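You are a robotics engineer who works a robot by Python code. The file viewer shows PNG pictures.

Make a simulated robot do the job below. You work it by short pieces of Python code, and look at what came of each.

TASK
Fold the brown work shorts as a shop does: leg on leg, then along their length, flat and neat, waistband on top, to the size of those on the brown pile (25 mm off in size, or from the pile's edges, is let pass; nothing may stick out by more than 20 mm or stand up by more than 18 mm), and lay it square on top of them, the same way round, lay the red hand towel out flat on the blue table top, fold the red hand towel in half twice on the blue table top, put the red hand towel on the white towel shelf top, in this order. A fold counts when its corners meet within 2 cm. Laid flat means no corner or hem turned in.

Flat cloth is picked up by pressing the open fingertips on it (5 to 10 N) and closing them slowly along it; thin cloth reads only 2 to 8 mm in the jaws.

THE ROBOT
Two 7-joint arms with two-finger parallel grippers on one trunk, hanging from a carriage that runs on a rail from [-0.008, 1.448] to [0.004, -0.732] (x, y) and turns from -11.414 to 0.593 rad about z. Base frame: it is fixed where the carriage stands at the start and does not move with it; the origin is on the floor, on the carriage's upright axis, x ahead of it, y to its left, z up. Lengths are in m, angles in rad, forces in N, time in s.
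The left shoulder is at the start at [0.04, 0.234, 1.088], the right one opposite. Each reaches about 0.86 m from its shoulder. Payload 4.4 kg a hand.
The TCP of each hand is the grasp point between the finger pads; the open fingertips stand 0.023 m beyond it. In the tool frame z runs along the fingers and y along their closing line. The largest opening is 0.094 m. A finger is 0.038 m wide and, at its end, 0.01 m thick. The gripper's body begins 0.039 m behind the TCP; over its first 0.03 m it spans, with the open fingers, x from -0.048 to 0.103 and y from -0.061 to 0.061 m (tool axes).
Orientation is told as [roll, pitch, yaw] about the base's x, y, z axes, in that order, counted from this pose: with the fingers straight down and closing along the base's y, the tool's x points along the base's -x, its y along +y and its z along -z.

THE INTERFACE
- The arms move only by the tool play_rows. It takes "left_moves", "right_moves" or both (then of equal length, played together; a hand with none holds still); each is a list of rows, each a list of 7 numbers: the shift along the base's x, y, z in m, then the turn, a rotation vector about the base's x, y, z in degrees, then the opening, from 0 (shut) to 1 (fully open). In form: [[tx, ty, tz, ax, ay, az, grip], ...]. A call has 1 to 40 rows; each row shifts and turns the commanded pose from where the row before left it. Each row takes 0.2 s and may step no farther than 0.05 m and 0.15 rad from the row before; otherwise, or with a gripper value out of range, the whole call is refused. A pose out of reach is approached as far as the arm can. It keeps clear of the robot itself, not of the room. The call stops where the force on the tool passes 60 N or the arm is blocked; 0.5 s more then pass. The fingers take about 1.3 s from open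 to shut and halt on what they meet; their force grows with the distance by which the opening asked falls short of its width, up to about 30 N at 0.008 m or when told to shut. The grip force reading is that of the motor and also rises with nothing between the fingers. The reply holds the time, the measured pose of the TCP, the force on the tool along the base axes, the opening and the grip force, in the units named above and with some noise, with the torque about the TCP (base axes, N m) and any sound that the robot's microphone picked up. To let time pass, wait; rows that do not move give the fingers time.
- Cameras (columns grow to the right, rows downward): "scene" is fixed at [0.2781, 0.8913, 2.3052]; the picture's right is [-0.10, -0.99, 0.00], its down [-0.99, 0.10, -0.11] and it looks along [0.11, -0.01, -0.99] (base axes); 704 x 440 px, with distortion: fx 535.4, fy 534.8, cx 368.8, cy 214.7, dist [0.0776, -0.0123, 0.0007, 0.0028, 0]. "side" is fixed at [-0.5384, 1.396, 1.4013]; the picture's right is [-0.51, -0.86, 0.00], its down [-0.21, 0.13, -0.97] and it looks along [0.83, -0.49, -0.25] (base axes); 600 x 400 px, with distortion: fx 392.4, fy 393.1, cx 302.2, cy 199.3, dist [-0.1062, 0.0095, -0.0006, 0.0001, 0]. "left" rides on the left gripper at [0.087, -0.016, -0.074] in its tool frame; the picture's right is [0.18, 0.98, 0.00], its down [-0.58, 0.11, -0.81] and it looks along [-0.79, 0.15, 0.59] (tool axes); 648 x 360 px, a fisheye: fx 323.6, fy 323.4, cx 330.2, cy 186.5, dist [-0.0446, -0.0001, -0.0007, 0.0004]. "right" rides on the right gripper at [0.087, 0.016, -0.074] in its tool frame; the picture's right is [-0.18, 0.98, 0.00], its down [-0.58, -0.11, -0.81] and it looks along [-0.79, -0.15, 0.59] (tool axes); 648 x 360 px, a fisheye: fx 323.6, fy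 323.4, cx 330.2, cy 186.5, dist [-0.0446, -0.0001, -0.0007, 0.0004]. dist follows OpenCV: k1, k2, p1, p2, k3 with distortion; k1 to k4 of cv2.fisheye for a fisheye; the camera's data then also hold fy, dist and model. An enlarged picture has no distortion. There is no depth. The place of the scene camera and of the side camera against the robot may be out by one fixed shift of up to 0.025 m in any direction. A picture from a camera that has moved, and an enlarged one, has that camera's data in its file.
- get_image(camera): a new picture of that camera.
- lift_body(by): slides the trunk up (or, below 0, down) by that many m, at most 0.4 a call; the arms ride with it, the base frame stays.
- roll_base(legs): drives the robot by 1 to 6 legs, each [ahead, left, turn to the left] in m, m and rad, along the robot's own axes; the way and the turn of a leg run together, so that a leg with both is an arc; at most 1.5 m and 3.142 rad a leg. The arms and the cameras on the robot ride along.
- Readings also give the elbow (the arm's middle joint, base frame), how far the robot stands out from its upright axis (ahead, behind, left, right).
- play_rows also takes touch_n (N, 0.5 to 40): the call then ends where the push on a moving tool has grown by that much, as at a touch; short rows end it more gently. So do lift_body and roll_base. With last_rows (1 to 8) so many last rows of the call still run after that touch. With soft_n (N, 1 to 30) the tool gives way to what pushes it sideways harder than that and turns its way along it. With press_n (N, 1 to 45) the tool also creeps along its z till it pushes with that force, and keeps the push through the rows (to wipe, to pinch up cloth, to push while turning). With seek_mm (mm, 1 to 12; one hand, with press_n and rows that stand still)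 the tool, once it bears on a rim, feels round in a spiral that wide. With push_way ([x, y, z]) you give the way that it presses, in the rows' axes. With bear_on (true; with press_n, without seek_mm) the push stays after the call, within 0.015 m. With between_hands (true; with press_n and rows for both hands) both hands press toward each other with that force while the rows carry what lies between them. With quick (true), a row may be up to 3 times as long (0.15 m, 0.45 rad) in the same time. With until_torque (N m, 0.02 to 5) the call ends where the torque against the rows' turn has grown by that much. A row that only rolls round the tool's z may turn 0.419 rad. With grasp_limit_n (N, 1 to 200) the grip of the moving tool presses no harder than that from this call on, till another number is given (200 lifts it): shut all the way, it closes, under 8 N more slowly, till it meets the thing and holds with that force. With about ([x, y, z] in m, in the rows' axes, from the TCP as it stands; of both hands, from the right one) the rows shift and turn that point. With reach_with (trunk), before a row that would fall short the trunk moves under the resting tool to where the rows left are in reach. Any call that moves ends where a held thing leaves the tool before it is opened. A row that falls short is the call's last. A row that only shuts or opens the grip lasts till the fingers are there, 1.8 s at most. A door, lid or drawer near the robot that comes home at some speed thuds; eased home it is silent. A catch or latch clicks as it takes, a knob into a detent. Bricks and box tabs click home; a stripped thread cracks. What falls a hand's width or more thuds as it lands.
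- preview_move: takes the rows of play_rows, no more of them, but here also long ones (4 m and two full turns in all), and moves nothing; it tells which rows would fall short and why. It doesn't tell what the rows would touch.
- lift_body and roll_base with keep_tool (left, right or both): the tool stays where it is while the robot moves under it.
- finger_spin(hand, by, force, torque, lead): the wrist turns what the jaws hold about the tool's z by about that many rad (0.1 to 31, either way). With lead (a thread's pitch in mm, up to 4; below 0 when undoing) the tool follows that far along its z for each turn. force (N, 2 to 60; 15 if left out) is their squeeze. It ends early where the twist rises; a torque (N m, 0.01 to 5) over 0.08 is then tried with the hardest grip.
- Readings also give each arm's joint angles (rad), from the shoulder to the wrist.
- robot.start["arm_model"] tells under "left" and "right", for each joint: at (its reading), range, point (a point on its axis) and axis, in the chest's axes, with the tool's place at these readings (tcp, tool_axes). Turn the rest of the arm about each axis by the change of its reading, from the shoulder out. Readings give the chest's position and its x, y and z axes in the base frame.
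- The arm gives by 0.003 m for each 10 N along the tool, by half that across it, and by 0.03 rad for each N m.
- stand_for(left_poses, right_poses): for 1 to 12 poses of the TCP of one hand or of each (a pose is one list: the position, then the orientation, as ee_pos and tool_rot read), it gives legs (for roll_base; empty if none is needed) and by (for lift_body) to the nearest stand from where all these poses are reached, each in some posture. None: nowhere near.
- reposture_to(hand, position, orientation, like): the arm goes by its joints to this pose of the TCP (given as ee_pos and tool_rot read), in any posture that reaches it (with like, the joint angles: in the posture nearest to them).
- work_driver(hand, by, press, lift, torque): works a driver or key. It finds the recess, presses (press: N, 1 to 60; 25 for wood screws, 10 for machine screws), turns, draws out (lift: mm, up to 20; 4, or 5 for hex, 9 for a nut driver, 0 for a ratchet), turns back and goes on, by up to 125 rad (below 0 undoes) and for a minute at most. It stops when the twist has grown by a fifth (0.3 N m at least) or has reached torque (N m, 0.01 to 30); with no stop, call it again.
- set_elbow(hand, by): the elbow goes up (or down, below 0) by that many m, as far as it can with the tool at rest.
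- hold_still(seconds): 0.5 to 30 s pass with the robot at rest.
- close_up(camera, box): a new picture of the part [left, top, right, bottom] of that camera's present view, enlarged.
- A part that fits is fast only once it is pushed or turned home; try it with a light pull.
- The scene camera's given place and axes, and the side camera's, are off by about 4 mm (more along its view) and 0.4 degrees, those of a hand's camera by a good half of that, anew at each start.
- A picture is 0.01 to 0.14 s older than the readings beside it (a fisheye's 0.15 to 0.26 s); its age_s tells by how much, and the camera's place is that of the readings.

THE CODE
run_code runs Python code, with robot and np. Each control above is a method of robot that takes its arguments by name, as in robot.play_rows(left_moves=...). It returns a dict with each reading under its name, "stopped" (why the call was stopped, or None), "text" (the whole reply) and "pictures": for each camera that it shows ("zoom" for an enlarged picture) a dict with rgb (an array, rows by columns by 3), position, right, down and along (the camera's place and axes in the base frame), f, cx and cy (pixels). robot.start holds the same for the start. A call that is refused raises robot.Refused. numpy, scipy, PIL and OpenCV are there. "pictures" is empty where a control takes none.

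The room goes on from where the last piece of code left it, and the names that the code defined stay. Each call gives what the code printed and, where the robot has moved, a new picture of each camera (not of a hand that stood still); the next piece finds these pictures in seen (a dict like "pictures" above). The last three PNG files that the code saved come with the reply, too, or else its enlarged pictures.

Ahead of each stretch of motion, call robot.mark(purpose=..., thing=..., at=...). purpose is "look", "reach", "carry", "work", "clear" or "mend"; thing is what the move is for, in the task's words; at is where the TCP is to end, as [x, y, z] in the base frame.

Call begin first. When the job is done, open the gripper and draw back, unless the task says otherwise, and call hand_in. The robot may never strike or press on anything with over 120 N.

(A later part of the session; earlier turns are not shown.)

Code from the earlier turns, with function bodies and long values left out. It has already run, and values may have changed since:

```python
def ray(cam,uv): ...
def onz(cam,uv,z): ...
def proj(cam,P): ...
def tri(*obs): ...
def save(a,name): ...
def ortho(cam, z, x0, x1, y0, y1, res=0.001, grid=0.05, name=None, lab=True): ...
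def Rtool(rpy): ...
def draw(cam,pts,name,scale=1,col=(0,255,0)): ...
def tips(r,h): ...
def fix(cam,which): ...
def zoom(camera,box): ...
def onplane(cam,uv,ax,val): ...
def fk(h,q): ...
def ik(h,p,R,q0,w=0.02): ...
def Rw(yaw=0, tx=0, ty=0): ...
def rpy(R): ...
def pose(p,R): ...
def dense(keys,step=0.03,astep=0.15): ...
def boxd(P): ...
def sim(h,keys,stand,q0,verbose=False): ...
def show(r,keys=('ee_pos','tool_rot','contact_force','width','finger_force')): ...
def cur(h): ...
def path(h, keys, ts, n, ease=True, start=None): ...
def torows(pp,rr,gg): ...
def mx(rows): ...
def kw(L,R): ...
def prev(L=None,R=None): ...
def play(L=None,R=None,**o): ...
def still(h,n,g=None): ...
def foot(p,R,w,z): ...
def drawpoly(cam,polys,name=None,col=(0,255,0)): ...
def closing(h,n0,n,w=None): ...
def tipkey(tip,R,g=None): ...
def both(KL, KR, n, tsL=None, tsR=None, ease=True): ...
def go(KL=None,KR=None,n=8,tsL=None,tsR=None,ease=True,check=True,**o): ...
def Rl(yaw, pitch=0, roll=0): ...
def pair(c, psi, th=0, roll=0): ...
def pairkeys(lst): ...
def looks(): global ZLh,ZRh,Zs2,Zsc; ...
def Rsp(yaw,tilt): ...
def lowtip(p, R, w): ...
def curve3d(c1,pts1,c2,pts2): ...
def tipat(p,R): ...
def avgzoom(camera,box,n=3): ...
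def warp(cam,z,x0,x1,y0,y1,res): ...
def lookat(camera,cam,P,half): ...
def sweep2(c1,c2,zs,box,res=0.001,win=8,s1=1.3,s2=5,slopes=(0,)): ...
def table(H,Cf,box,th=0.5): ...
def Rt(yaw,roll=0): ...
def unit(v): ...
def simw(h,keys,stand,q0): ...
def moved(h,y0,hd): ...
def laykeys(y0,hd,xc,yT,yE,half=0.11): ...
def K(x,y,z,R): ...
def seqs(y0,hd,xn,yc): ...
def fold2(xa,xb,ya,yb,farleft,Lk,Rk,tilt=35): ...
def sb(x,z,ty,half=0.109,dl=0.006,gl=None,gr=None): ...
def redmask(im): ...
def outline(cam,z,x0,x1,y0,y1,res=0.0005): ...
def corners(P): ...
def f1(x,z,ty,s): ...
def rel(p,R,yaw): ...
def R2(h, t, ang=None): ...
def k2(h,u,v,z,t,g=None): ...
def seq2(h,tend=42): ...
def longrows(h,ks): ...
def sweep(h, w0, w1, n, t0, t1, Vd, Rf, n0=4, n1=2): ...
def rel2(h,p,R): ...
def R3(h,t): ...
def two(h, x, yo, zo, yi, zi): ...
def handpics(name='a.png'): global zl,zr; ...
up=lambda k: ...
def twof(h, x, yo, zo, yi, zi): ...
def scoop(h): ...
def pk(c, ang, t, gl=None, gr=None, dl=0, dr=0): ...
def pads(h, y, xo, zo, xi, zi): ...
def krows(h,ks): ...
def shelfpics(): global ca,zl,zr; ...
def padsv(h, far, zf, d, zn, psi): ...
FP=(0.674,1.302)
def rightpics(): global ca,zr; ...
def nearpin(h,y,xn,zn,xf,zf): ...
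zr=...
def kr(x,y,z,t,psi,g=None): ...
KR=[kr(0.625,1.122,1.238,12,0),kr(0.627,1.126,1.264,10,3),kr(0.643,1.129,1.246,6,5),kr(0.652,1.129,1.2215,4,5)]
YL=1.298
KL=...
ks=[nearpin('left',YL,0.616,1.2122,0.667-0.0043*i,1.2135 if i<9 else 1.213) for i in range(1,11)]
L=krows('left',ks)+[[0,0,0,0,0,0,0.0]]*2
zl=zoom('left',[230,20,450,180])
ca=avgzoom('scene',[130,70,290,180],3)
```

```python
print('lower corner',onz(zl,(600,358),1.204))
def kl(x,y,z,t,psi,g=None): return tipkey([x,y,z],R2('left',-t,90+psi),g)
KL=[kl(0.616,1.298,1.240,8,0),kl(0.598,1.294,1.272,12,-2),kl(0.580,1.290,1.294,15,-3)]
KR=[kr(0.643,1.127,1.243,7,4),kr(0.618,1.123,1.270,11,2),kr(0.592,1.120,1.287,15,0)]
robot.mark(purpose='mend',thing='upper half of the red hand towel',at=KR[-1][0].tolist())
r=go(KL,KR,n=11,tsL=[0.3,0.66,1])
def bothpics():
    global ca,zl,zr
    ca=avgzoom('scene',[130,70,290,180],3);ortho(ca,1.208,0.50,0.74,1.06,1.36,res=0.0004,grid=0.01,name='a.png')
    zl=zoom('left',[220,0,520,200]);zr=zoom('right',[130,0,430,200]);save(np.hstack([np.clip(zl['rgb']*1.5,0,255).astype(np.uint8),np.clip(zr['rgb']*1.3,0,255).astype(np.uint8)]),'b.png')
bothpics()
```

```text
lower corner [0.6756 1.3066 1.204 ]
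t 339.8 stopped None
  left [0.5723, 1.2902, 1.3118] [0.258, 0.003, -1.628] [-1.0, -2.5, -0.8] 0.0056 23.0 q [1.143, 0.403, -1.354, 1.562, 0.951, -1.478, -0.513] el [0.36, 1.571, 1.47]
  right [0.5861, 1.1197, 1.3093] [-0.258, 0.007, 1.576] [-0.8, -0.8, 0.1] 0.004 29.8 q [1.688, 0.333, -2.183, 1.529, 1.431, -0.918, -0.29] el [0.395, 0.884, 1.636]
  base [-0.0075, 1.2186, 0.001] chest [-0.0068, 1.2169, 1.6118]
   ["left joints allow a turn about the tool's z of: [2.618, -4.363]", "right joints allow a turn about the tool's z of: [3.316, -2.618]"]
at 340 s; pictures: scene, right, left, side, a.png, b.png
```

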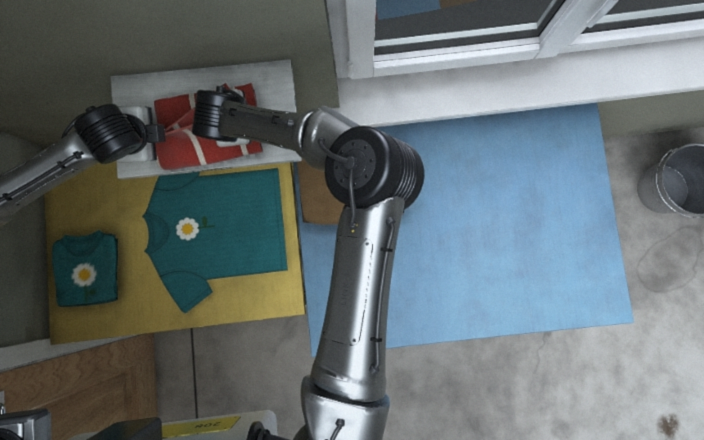

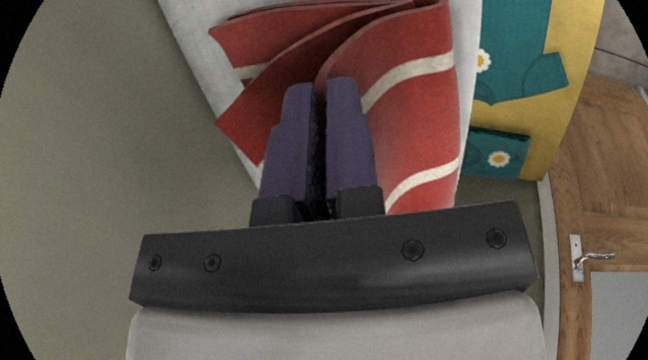

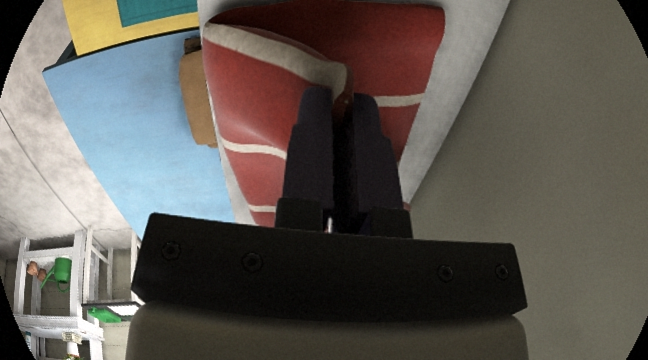

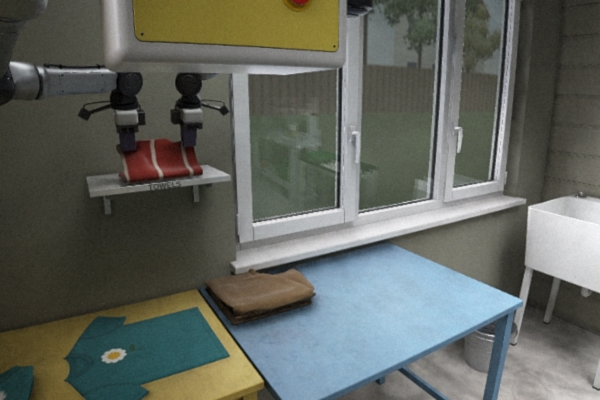

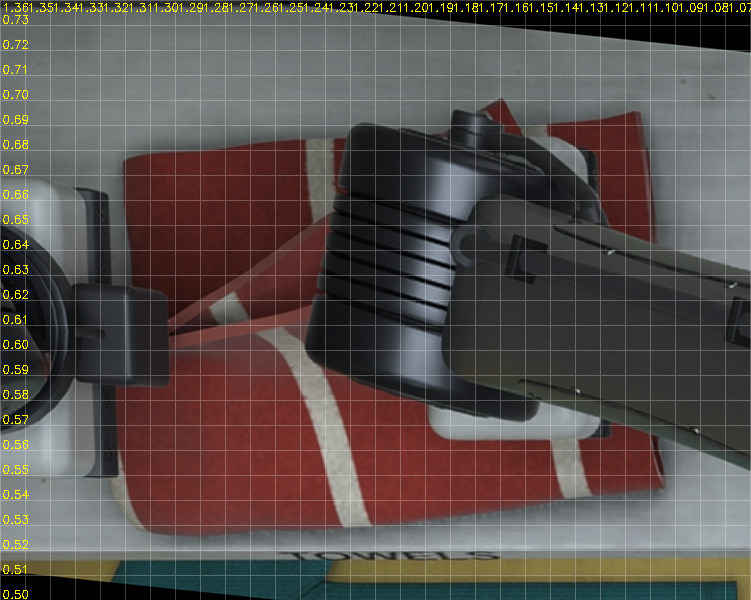

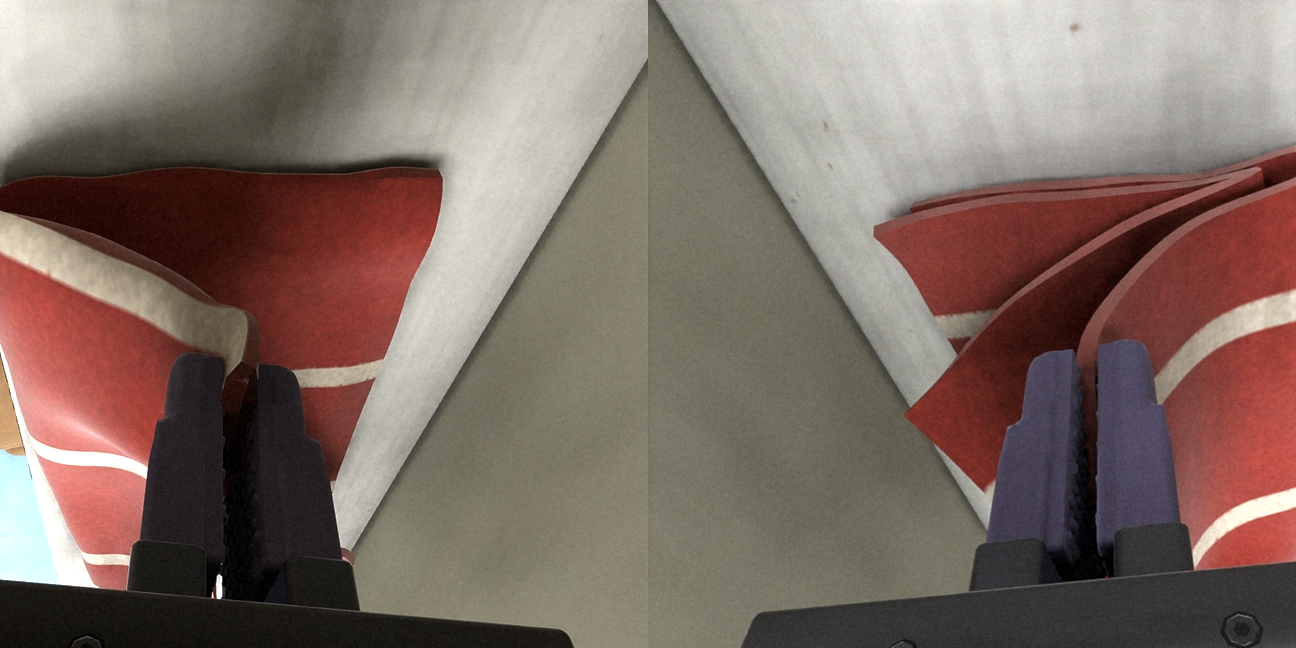

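```python
KL=[kl(0.586,1.288,1.310,15,-4),kl(0.615,1.286,1.301,14,-5),kl(0.640,1.285,1.270,9,-6),kl(0.648,1.285,1.243,5,-6),kl(0.649,1.285,1.224,3,-6)]
KR=[kr(0.595,1.118,1.296,15,-1),kr(0.620,1.116,1.288,14,-1),kr(0.640,1.115,1.266,10,-1),kr(0.647,1.115,1.248,6,-1),kr(0.649,1.115,1.234,4,-1)]
robot.mark(purpose='mend',thing='upper half of the red hand towel',at=KR[-1][0].tolist())
r=go(KL,KR,n=16,tsL=[0.17,0.38,0.64,0.84,1])
bothpics()
```

```text
t 343.5 stopped None
  left [0.6485, 1.2846, 1.2478] [0.051, 0.002, -1.677] [0.7, -2.9, 2.9] 0.0056 23.0 q [1.152, 0.138, -1.33, 0.871, 1.11, -1.395, -0.962] el [0.379, 1.473, 1.466]
  right [0.6483, 1.1155, 1.2566] [-0.068, -0.004, 1.552] [-1.7, -1.6, 2.8] 0.004 29.8 q [1.475, 0.195, -2.066, 0.979, 1.738, -1.044, -0.771] el [0.403, 0.937, 1.561]
  base [-0.0075, 1.2186, 0.001] chest [-0.0067, 1.2169, 1.6123]
   ["left joints allow a turn about the tool's z of: [2.094, -4.538]", "right joints allow a turn about the tool's z of: [3.84, -2.094]"]
at 343 s; pictures: scene, right, left, side, a.png, b.png
```

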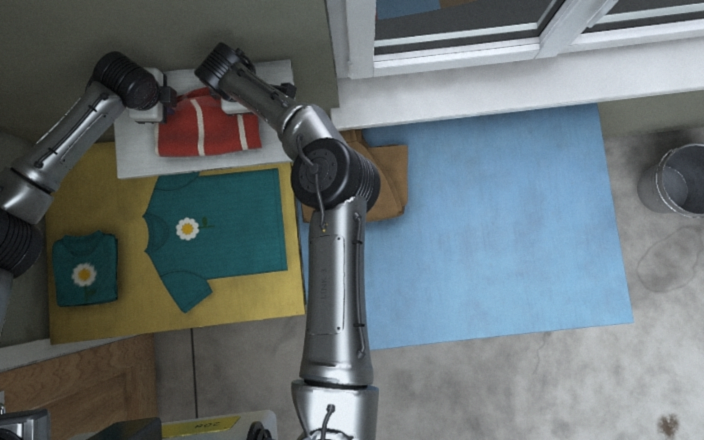

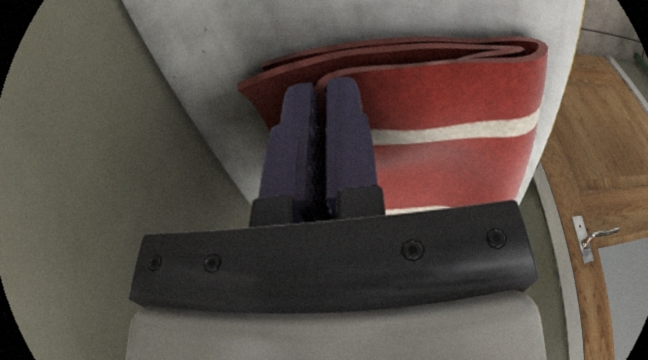

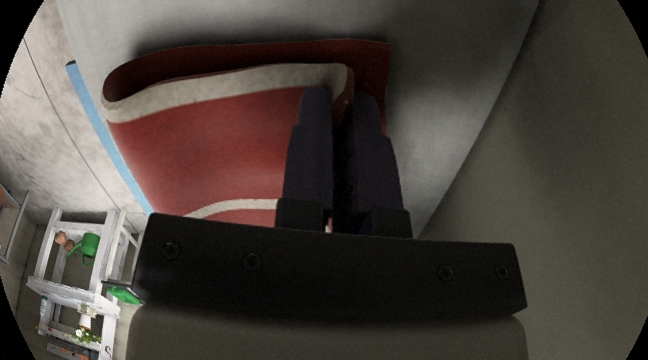

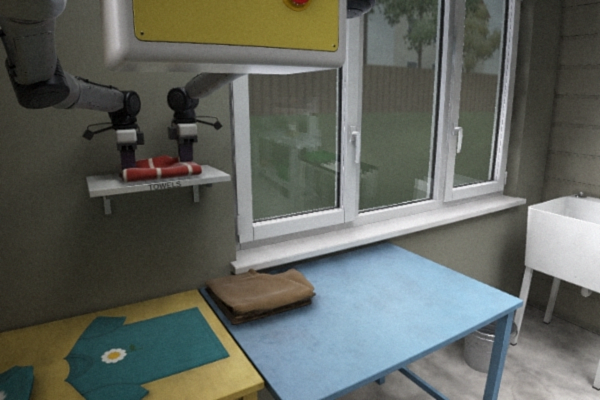

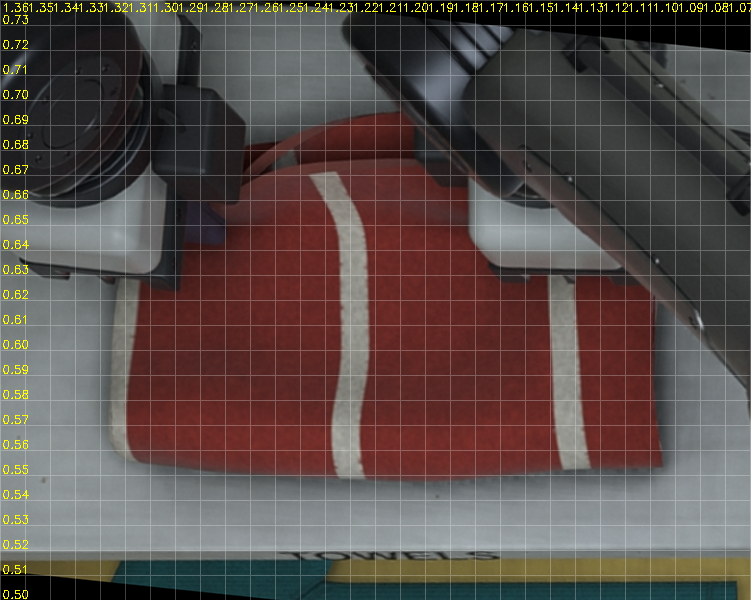

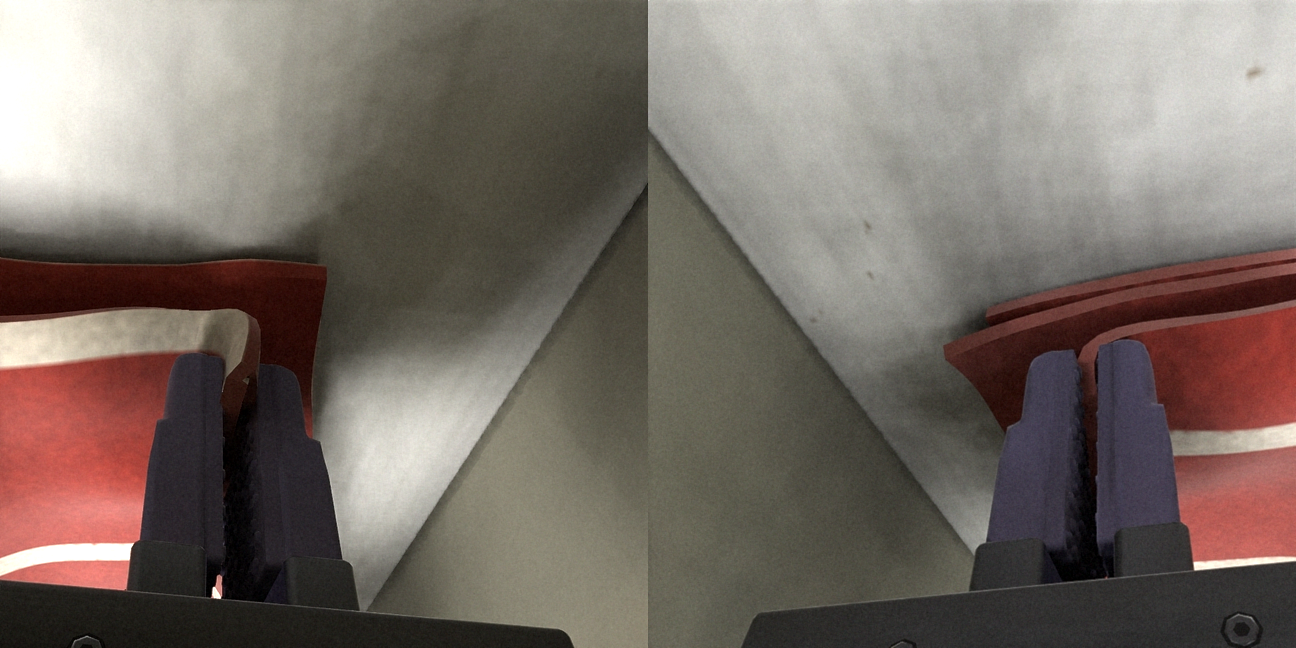

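```python
print('lower left corner',onz(zl,(326,267),1.204),'L2',onz(zr,(947-648,353),1.210),'L1',onz(zr,(988-648,316),1.202))
z1=zoom('right',[400,0,600,160]);z2=zoom('right',[200,60,360,220]);save(np.hstack([np.clip(z1['rgb']*1.4,0,255).astype(np.uint8),np.clip(z2['rgb']*1.8,0,255).astype(np.uint8)]),'a.png')
sa=avgzoom('side',[110,140,215,195],4);save(np.clip(sa['rgb']*1.3,0,255),'b.png')
c2=avgzoom('scene',[170,70,270,135],4);save(np.clip(c2['rgb']*1.5,0,255),'c.png')
```

```text
lower left corner [0.6741 1.3101 1.204 ] L2 [0.6931 1.1065 1.21  ] L1 [0.6808 1.1023 1.202 ]
at 343 s; pictures: a.png, b.png, c.png
```

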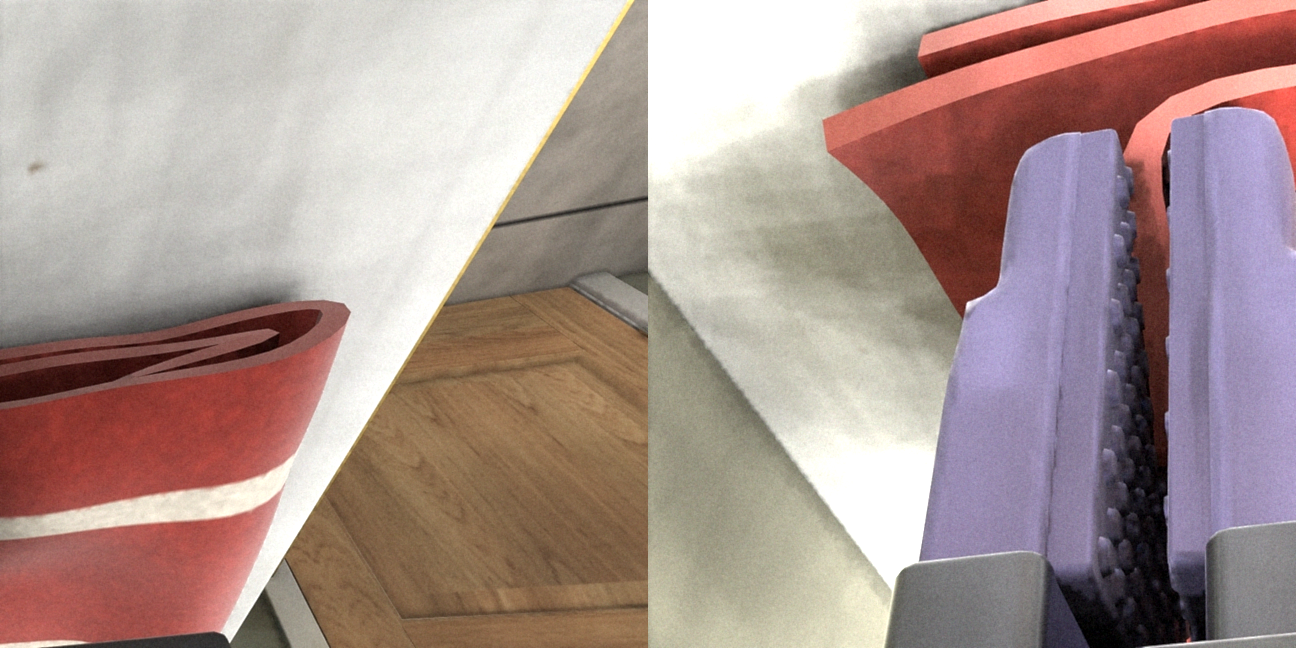

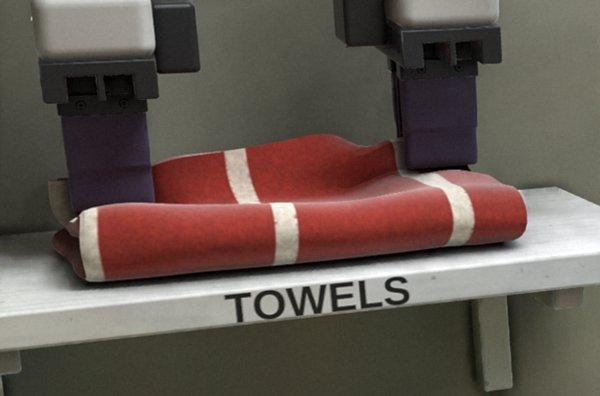

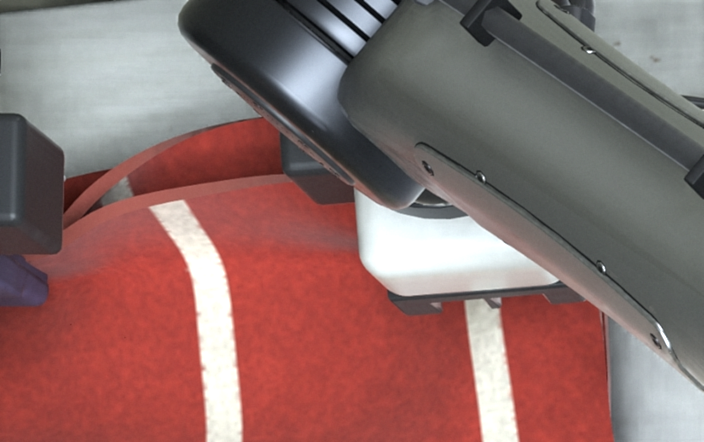

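```python
for uv in[(272,335),(220,346),(170,362),(122,379)]: print('L3 side',[onz(z1,uv,z).round(3) for z in(1.210,1.216)])
for uv in[(200,341),(100,348),(10,360)]: print('L2 side',onz(z1,uv,1.206).round(3))
for uv in[(250,365),(120,382),(10,402)]: print('L4 side',[onz(z1,uv,z).round(3) for z in(1.222,1.228)])
cr=robot.get_image(camera='right')['pictures']['right']
P=np.array([[0.69,y,1.212] for y in(1.11,1.13,1.15,1.17,1.19)]+[[0.67,y,1.212] for y in(1.13,1.15,1.17)]+[[0.695,1.19,z] for z in(1.22,1.24)])
print(proj(z2,P).round(0))
print('peak',tri((sa,(320,135)),(c2,(262,118))),tri((sa,(320,135)),(c2,(270,175))))
```

```text
L3 side [array([0.561, 1.1  , 1.21 ]), array([0.564, 1.096, 1.216])]
L3 side [array([0.571, 1.1  , 1.21 ]), array([0.574, 1.097, 1.216])]
L3 side [array([0.581, 1.102, 1.21 ]), array([0.583, 1.099, 1.216])]
L3 side [array([0.591, 1.105, 1.21 ]), array([0.593, 1.101, 1.216])]
L2 side [0.574 1.101 1.206]
L2 side [0.596 1.099 1.206]
L2 side [0.617 1.098 1.206]
L4 side [array([0.57 , 1.098, 1.222]), array([0.573, 1.094, 1.228])]
L4 side [array([0.595, 1.098, 1.222]), array([0.596, 1.094, 1.228])]
L4 side [array([0.618, 1.099, 1.222]), array([0.618, 1.095, 1.228])]
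[[214. 167.]
 [275. 286.]
 [325. 383.]
 [367. 464.]
 [403. 533.]
 [414. 270.]
 [453. 371.]
 [485. 455.]
 [370. 572.]
 [352. 673.]]
peak (array([0.6759, 1.1785, 1.2488]), [0.0096, 0.0096]) (array([0.6584, 1.1795, 1.2502]), [0.0071, 0.0071])
at 343 s; pictures: none, as the robot has not moved
```

```python
KL=[kl(0.647,1.286,1.2135,3,-5)];KR=[kr(0.633,1.120,1.256,8,-1),kr(0.612,1.128,1.274,10,-1)]
robot.mark(purpose='mend',thing='inner corner of the red hand towel',at=KR[-1][0].tolist())
r=go(KL,KR,n=6,tsL=[1],tsR=[0.5,1])
bothpics()
z2=zoom('right',[160,30,330,200]);save(np.clip(z2['rgb']*1.6,0,255).astype(np.uint8),'c.png')
```

```text
t 345.1 stopped None
  left [0.6468, 1.2854, 1.239] [0.058, -0.002, -1.66] [-0.5, -4.1, 5.7] 0.0056 23.1 q [1.138, 0.141, -1.33, 0.876, 1.098, -1.379, -0.941] el [0.376, 1.474, 1.46]
  right [0.6082, 1.1284, 1.2969] [-0.176, 0.005, 1.553] [0.4, -0.2, -1.1] 0.004 29.6 q [1.63, 0.276, -2.149, 1.351, 1.585, -0.958, -0.449] el [0.401, 0.906, 1.616]
  base [-0.0075, 1.2186, 0.001] chest [-0.0065, 1.217, 1.6113]
   ["left joints allow a turn about the tool's z of: [2.094, -4.538]", "right joints allow a turn about the tool's z of: [3.491, -2.443]"]
at 345 s; pictures: scene, right, left, side, a.png, b.png, c.png
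```

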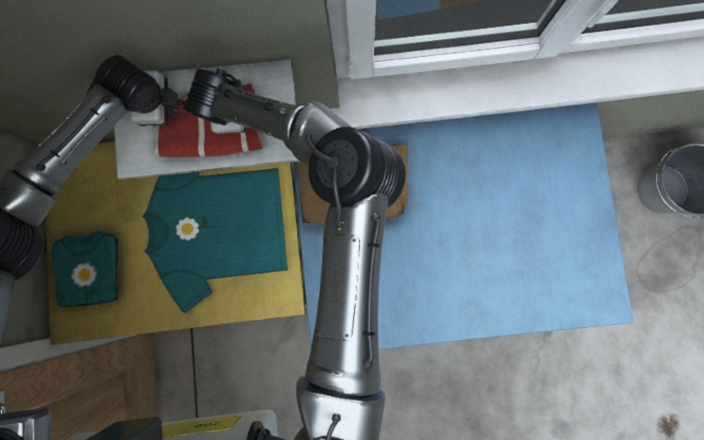

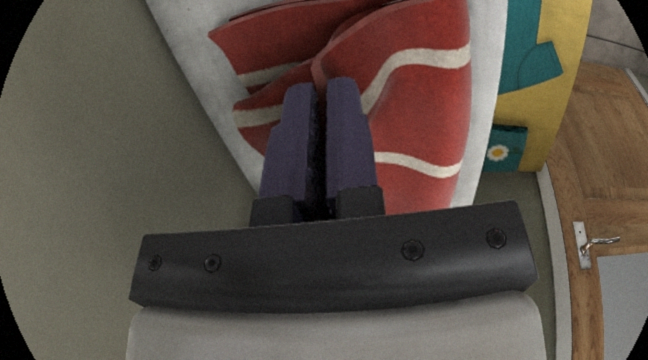

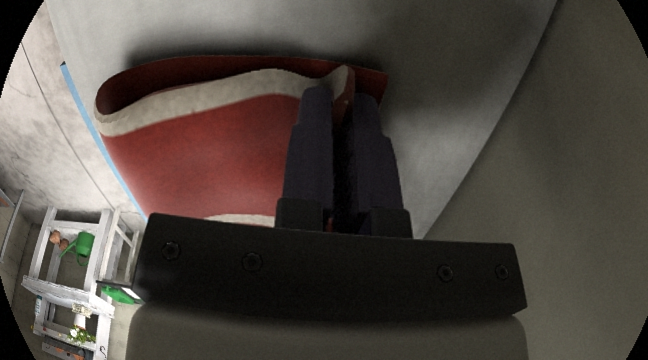

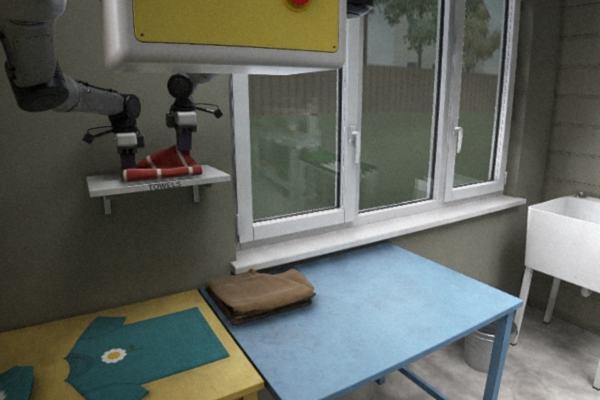

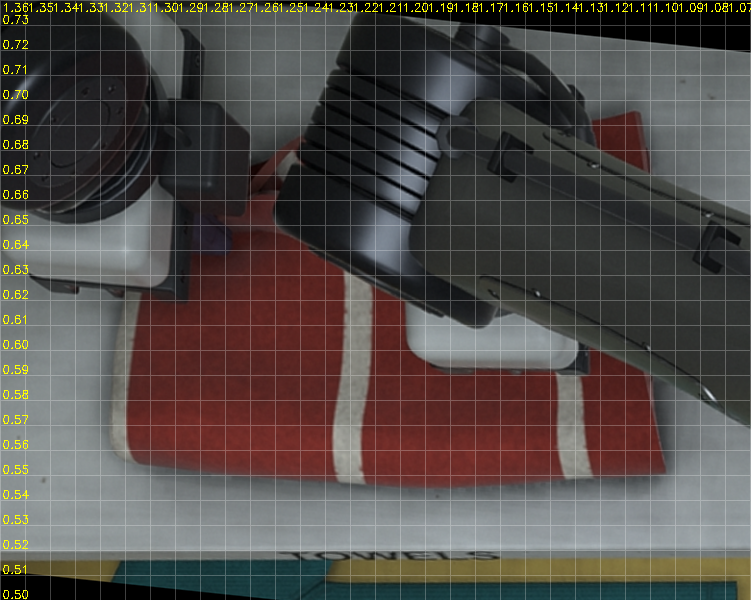

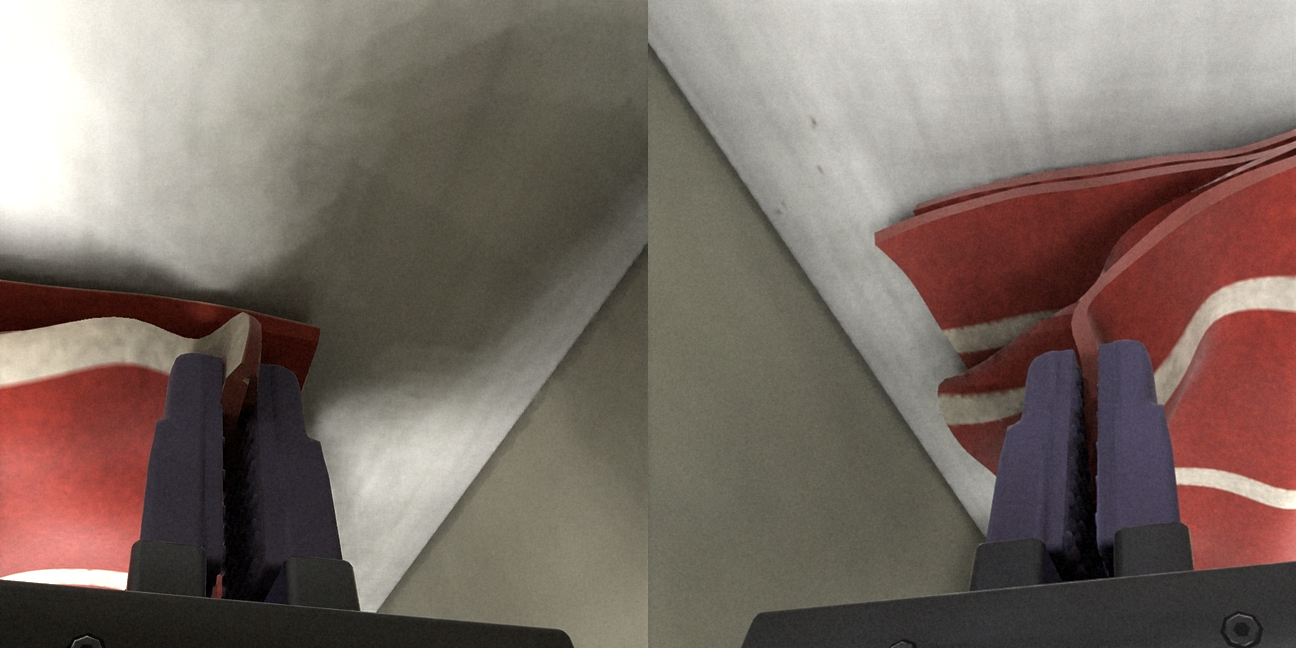

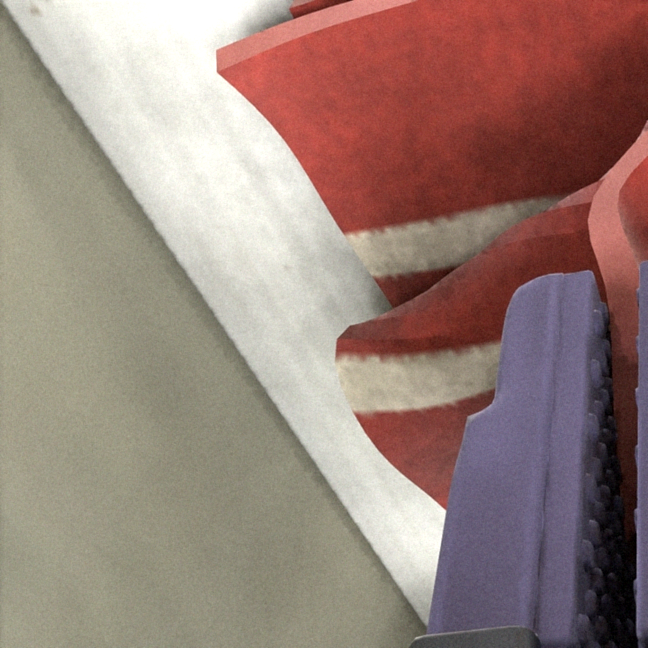

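```python
for uv in[(590,192),(500,240),(430,275),(400,292)]: print('L3 side',[onz(z2,uv,z).round(3) for z in(1.211,1.22)])
print('shoulder',[onz(z2,(337,345),z).round(3) for z in(1.225,1.24)])
KR=[kr(0.640,1.120,1.243,4,3),kr(0.645,1.142,1.224,1,11),kr(0.642,1.161,1.2135,0,18)]
robot.mark(purpose='mend',thing='inner corner of the red hand towel',at=KR[-1][0].tolist())
r=go(None,KR,n=11,tsR=[0.42,0.72,1])
bothpics()
sa=avgzoom('side',[110,140,215,195],4);save(np.clip(sa['rgb']*1.3,0,255),'c.png')
```

```text
L3 side [array([0.635, 1.136, 1.211]), array([0.632, 1.131, 1.22 ])]
L3 side [array([0.655, 1.144, 1.211]), array([0.651, 1.138, 1.22 ])]
L3 side [array([0.673, 1.151, 1.211]), array([0.667, 1.145, 1.22 ])]
L3 side [array([0.681, 1.154, 1.211]), array([0.675, 1.148, 1.22 ])]
shoulder [array([0.691, 1.156, 1.225]), array([0.679, 1.144, 1.24 ])]
t 347.6 stopped None
  left [0.647, 1.2858, 1.2386] [0.058, 0.0, -1.658] [-1.7, -3.2, 4.2] 0.0056 23.1 q [1.136, 0.141, -1.33, 0.874, 1.098, -1.379, -0.941] el [0.376, 1.474, 1.46]
  right [0.6423, 1.1601, 1.2387] [-0.002, 0.0, 1.883] [-0.8, -3.5, 4.9] 0.004 30.1 q [1.401, 0.073, -2.012, 0.817, 1.763, -1.124, -1.143] el [0.401, 0.983, 1.535]
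  base [-0.0075, 1.2186, 0.001] chest [-0.0063, 1.2168, 1.6113]
   ["right joints allow a turn about the tool's z of: [2.967, -1.745]"]
at 348 s; pictures: scene, right, side, a.png, b.png, c.png
```

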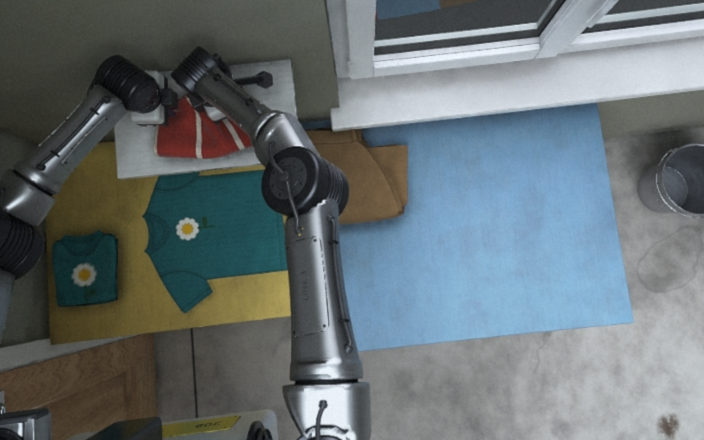

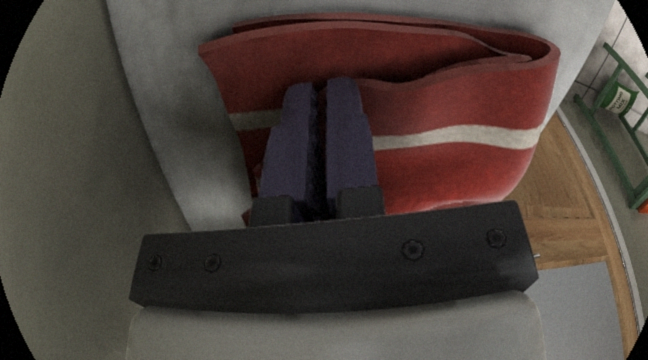

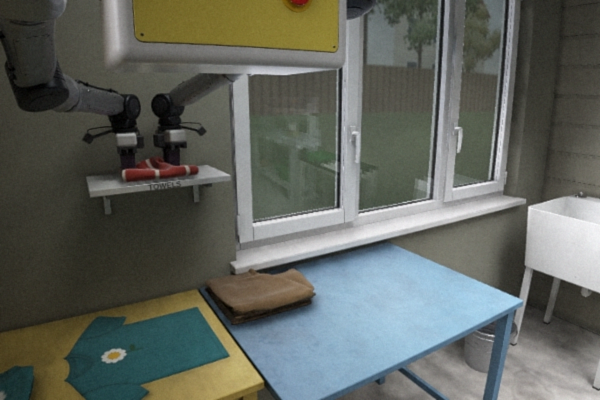

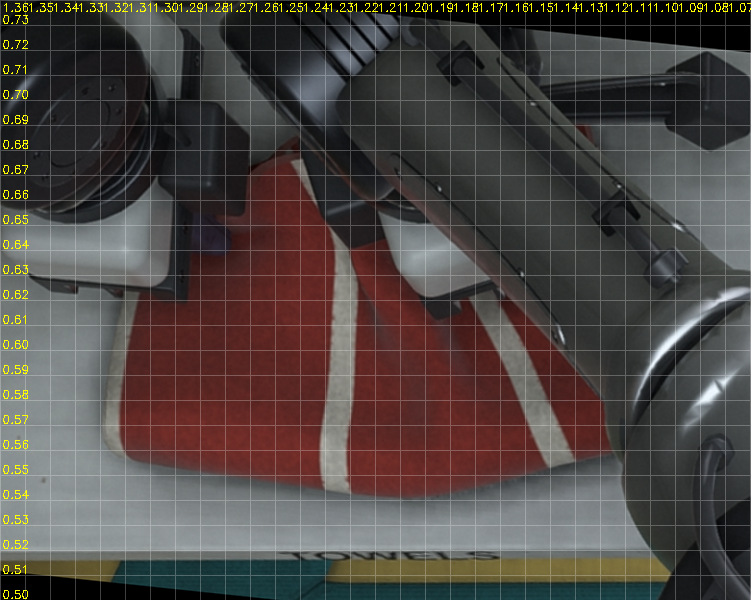

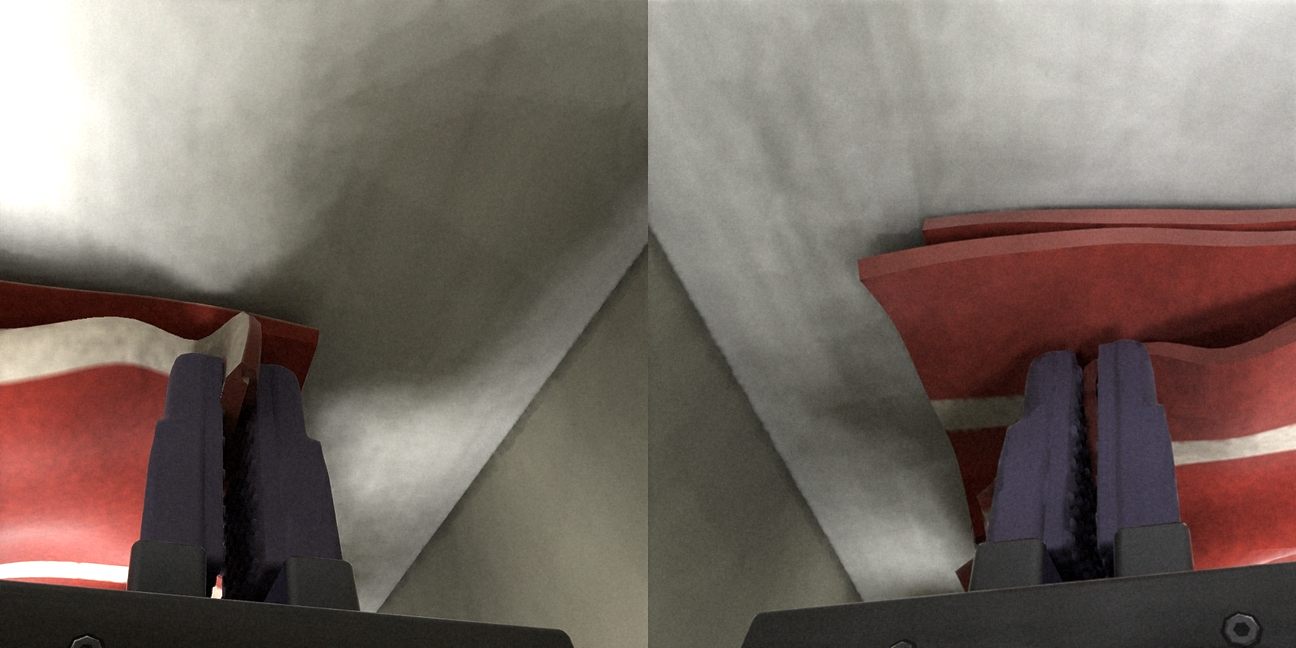

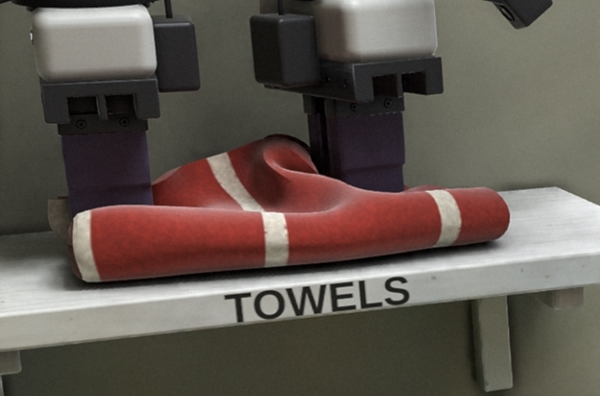

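```python
z2=zoom('right',[215,140,295,220]);save(np.clip(z2['rgb']*2.2,0,255).astype(np.uint8),'c.png')
KR=[kr(0.647,1.138,1.2130,0,10),kr(0.649,1.110,1.2130,0,-2)]
robot.mark(purpose='mend',thing='inner corner of the red hand towel',at=KR[-1][0].tolist())
r=go(None,KR,n=12,tsR=[0.46,1])
bothpics()
```

```text
t 350.3 stopped None
  left [0.6469, 1.2856, 1.2385] [0.058, -0.002, -1.658] [-1.0, -3.1, 4.9] 0.0056 23.2 q [1.136, 0.141, -1.33, 0.874, 1.098, -1.379, -0.941] el [0.376, 1.474, 1.46]
  right [0.6485, 1.1129, 1.2362] [0.005, -0.01, 1.548] [-1.7, 2.1, 5.3] 0.004 29.7 q [1.414, 0.159, -2.035, 0.85, 1.799, -1.101, -0.878] el [0.401, 0.951, 1.539]
  base [-0.0075, 1.2186, 0.001] chest [-0.0064, 1.217, 1.611]
   ["right joints allow a turn about the tool's z of: [4.014, -2.094]"]
at 350 s; pictures: scene, right, side, c.png, a.png, b.png
```

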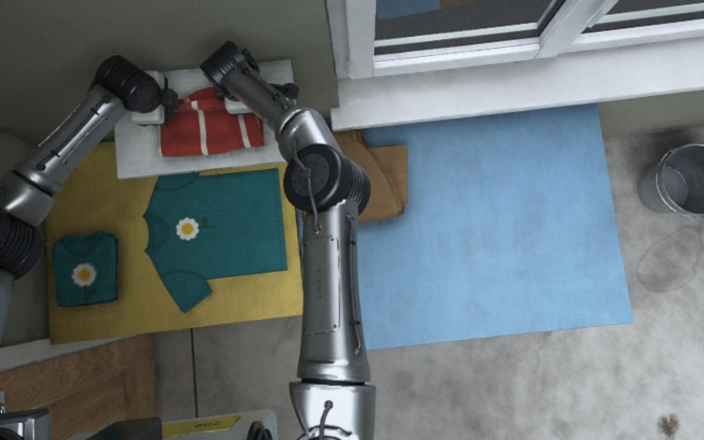

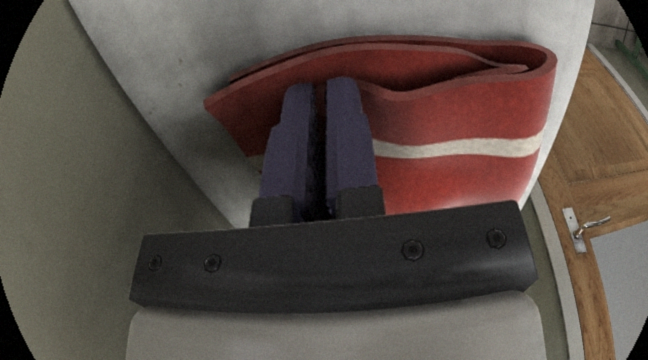

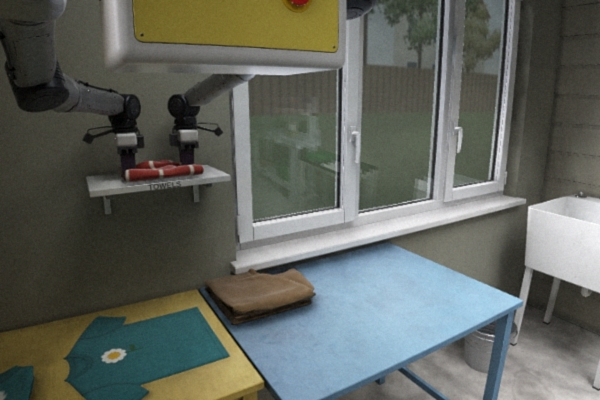

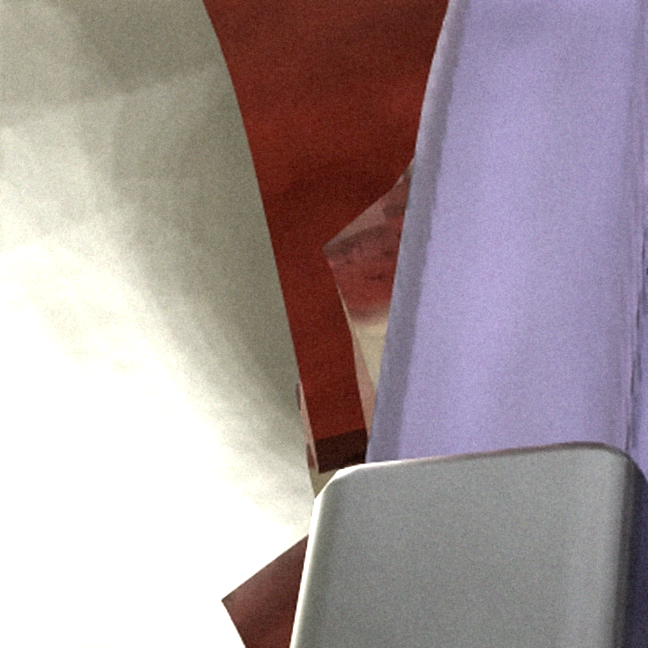

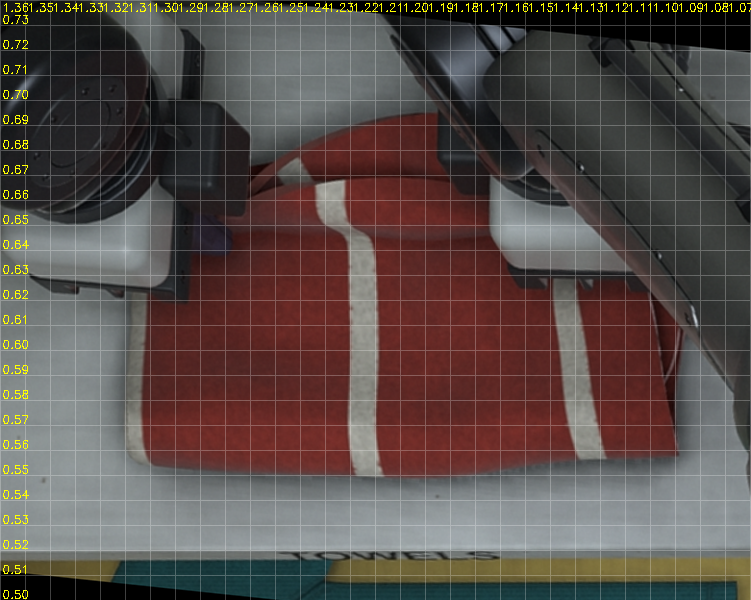

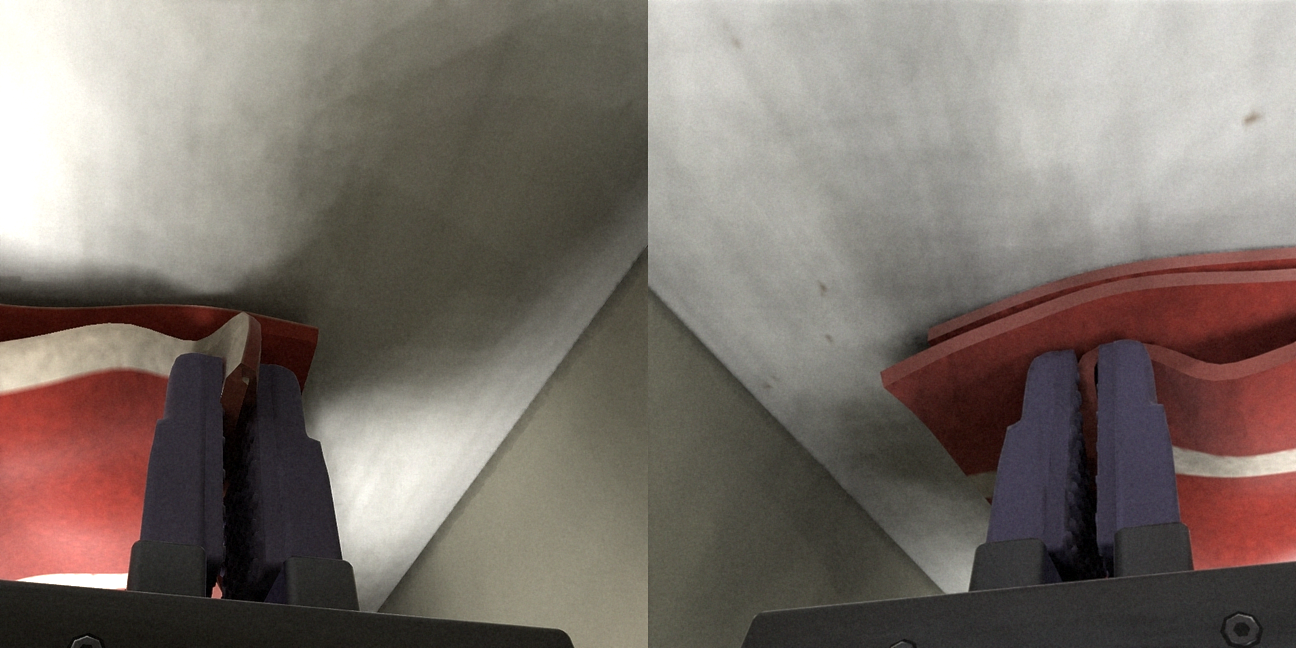

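```python
KR=[kr(0.646,1.114,1.228,1,-1),kr(0.630,1.118,1.256,6,0),kr(0.606,1.124,1.278,12,0)]
robot.mark(purpose='mend',thing='inner corner of the red hand towel',at=KR[-1][0].tolist())
r=go(None,KR,n=8,tsR=[0.3,0.65,1])
bothpics()
z2=zoom('right',[160,10,330,180]);save(np.clip(z2['rgb']*1.6,0,255).astype(np.uint8),'c.png')
```

```text
t 352.3 stopped None
  left [0.6462, 1.284, 1.2392] [0.058, -0.007, -1.662] [-1.3, -6.0, 5.7] 0.0056 22.8 q [1.136, 0.141, -1.328, 0.878, 1.101, -1.379, -0.942] el [0.376, 1.474, 1.46]
  right [0.6005, 1.1239, 1.2974] [-0.213, 0.002, 1.557] [2.3, 2.9, -2.6] 0.004 29.8 q [1.646, 0.298, -2.166, 1.419, 1.518, -0.93, -0.379] el [0.399, 0.897, 1.621]
  base [-0.0075, 1.2186, 0.001] chest [-0.0066, 1.217, 1.6112]
   ["right joints allow a turn about the tool's z of: [3.316, -2.618]"]
at 352 s; pictures: scene, right, side, a.png, b.png, c.png
```

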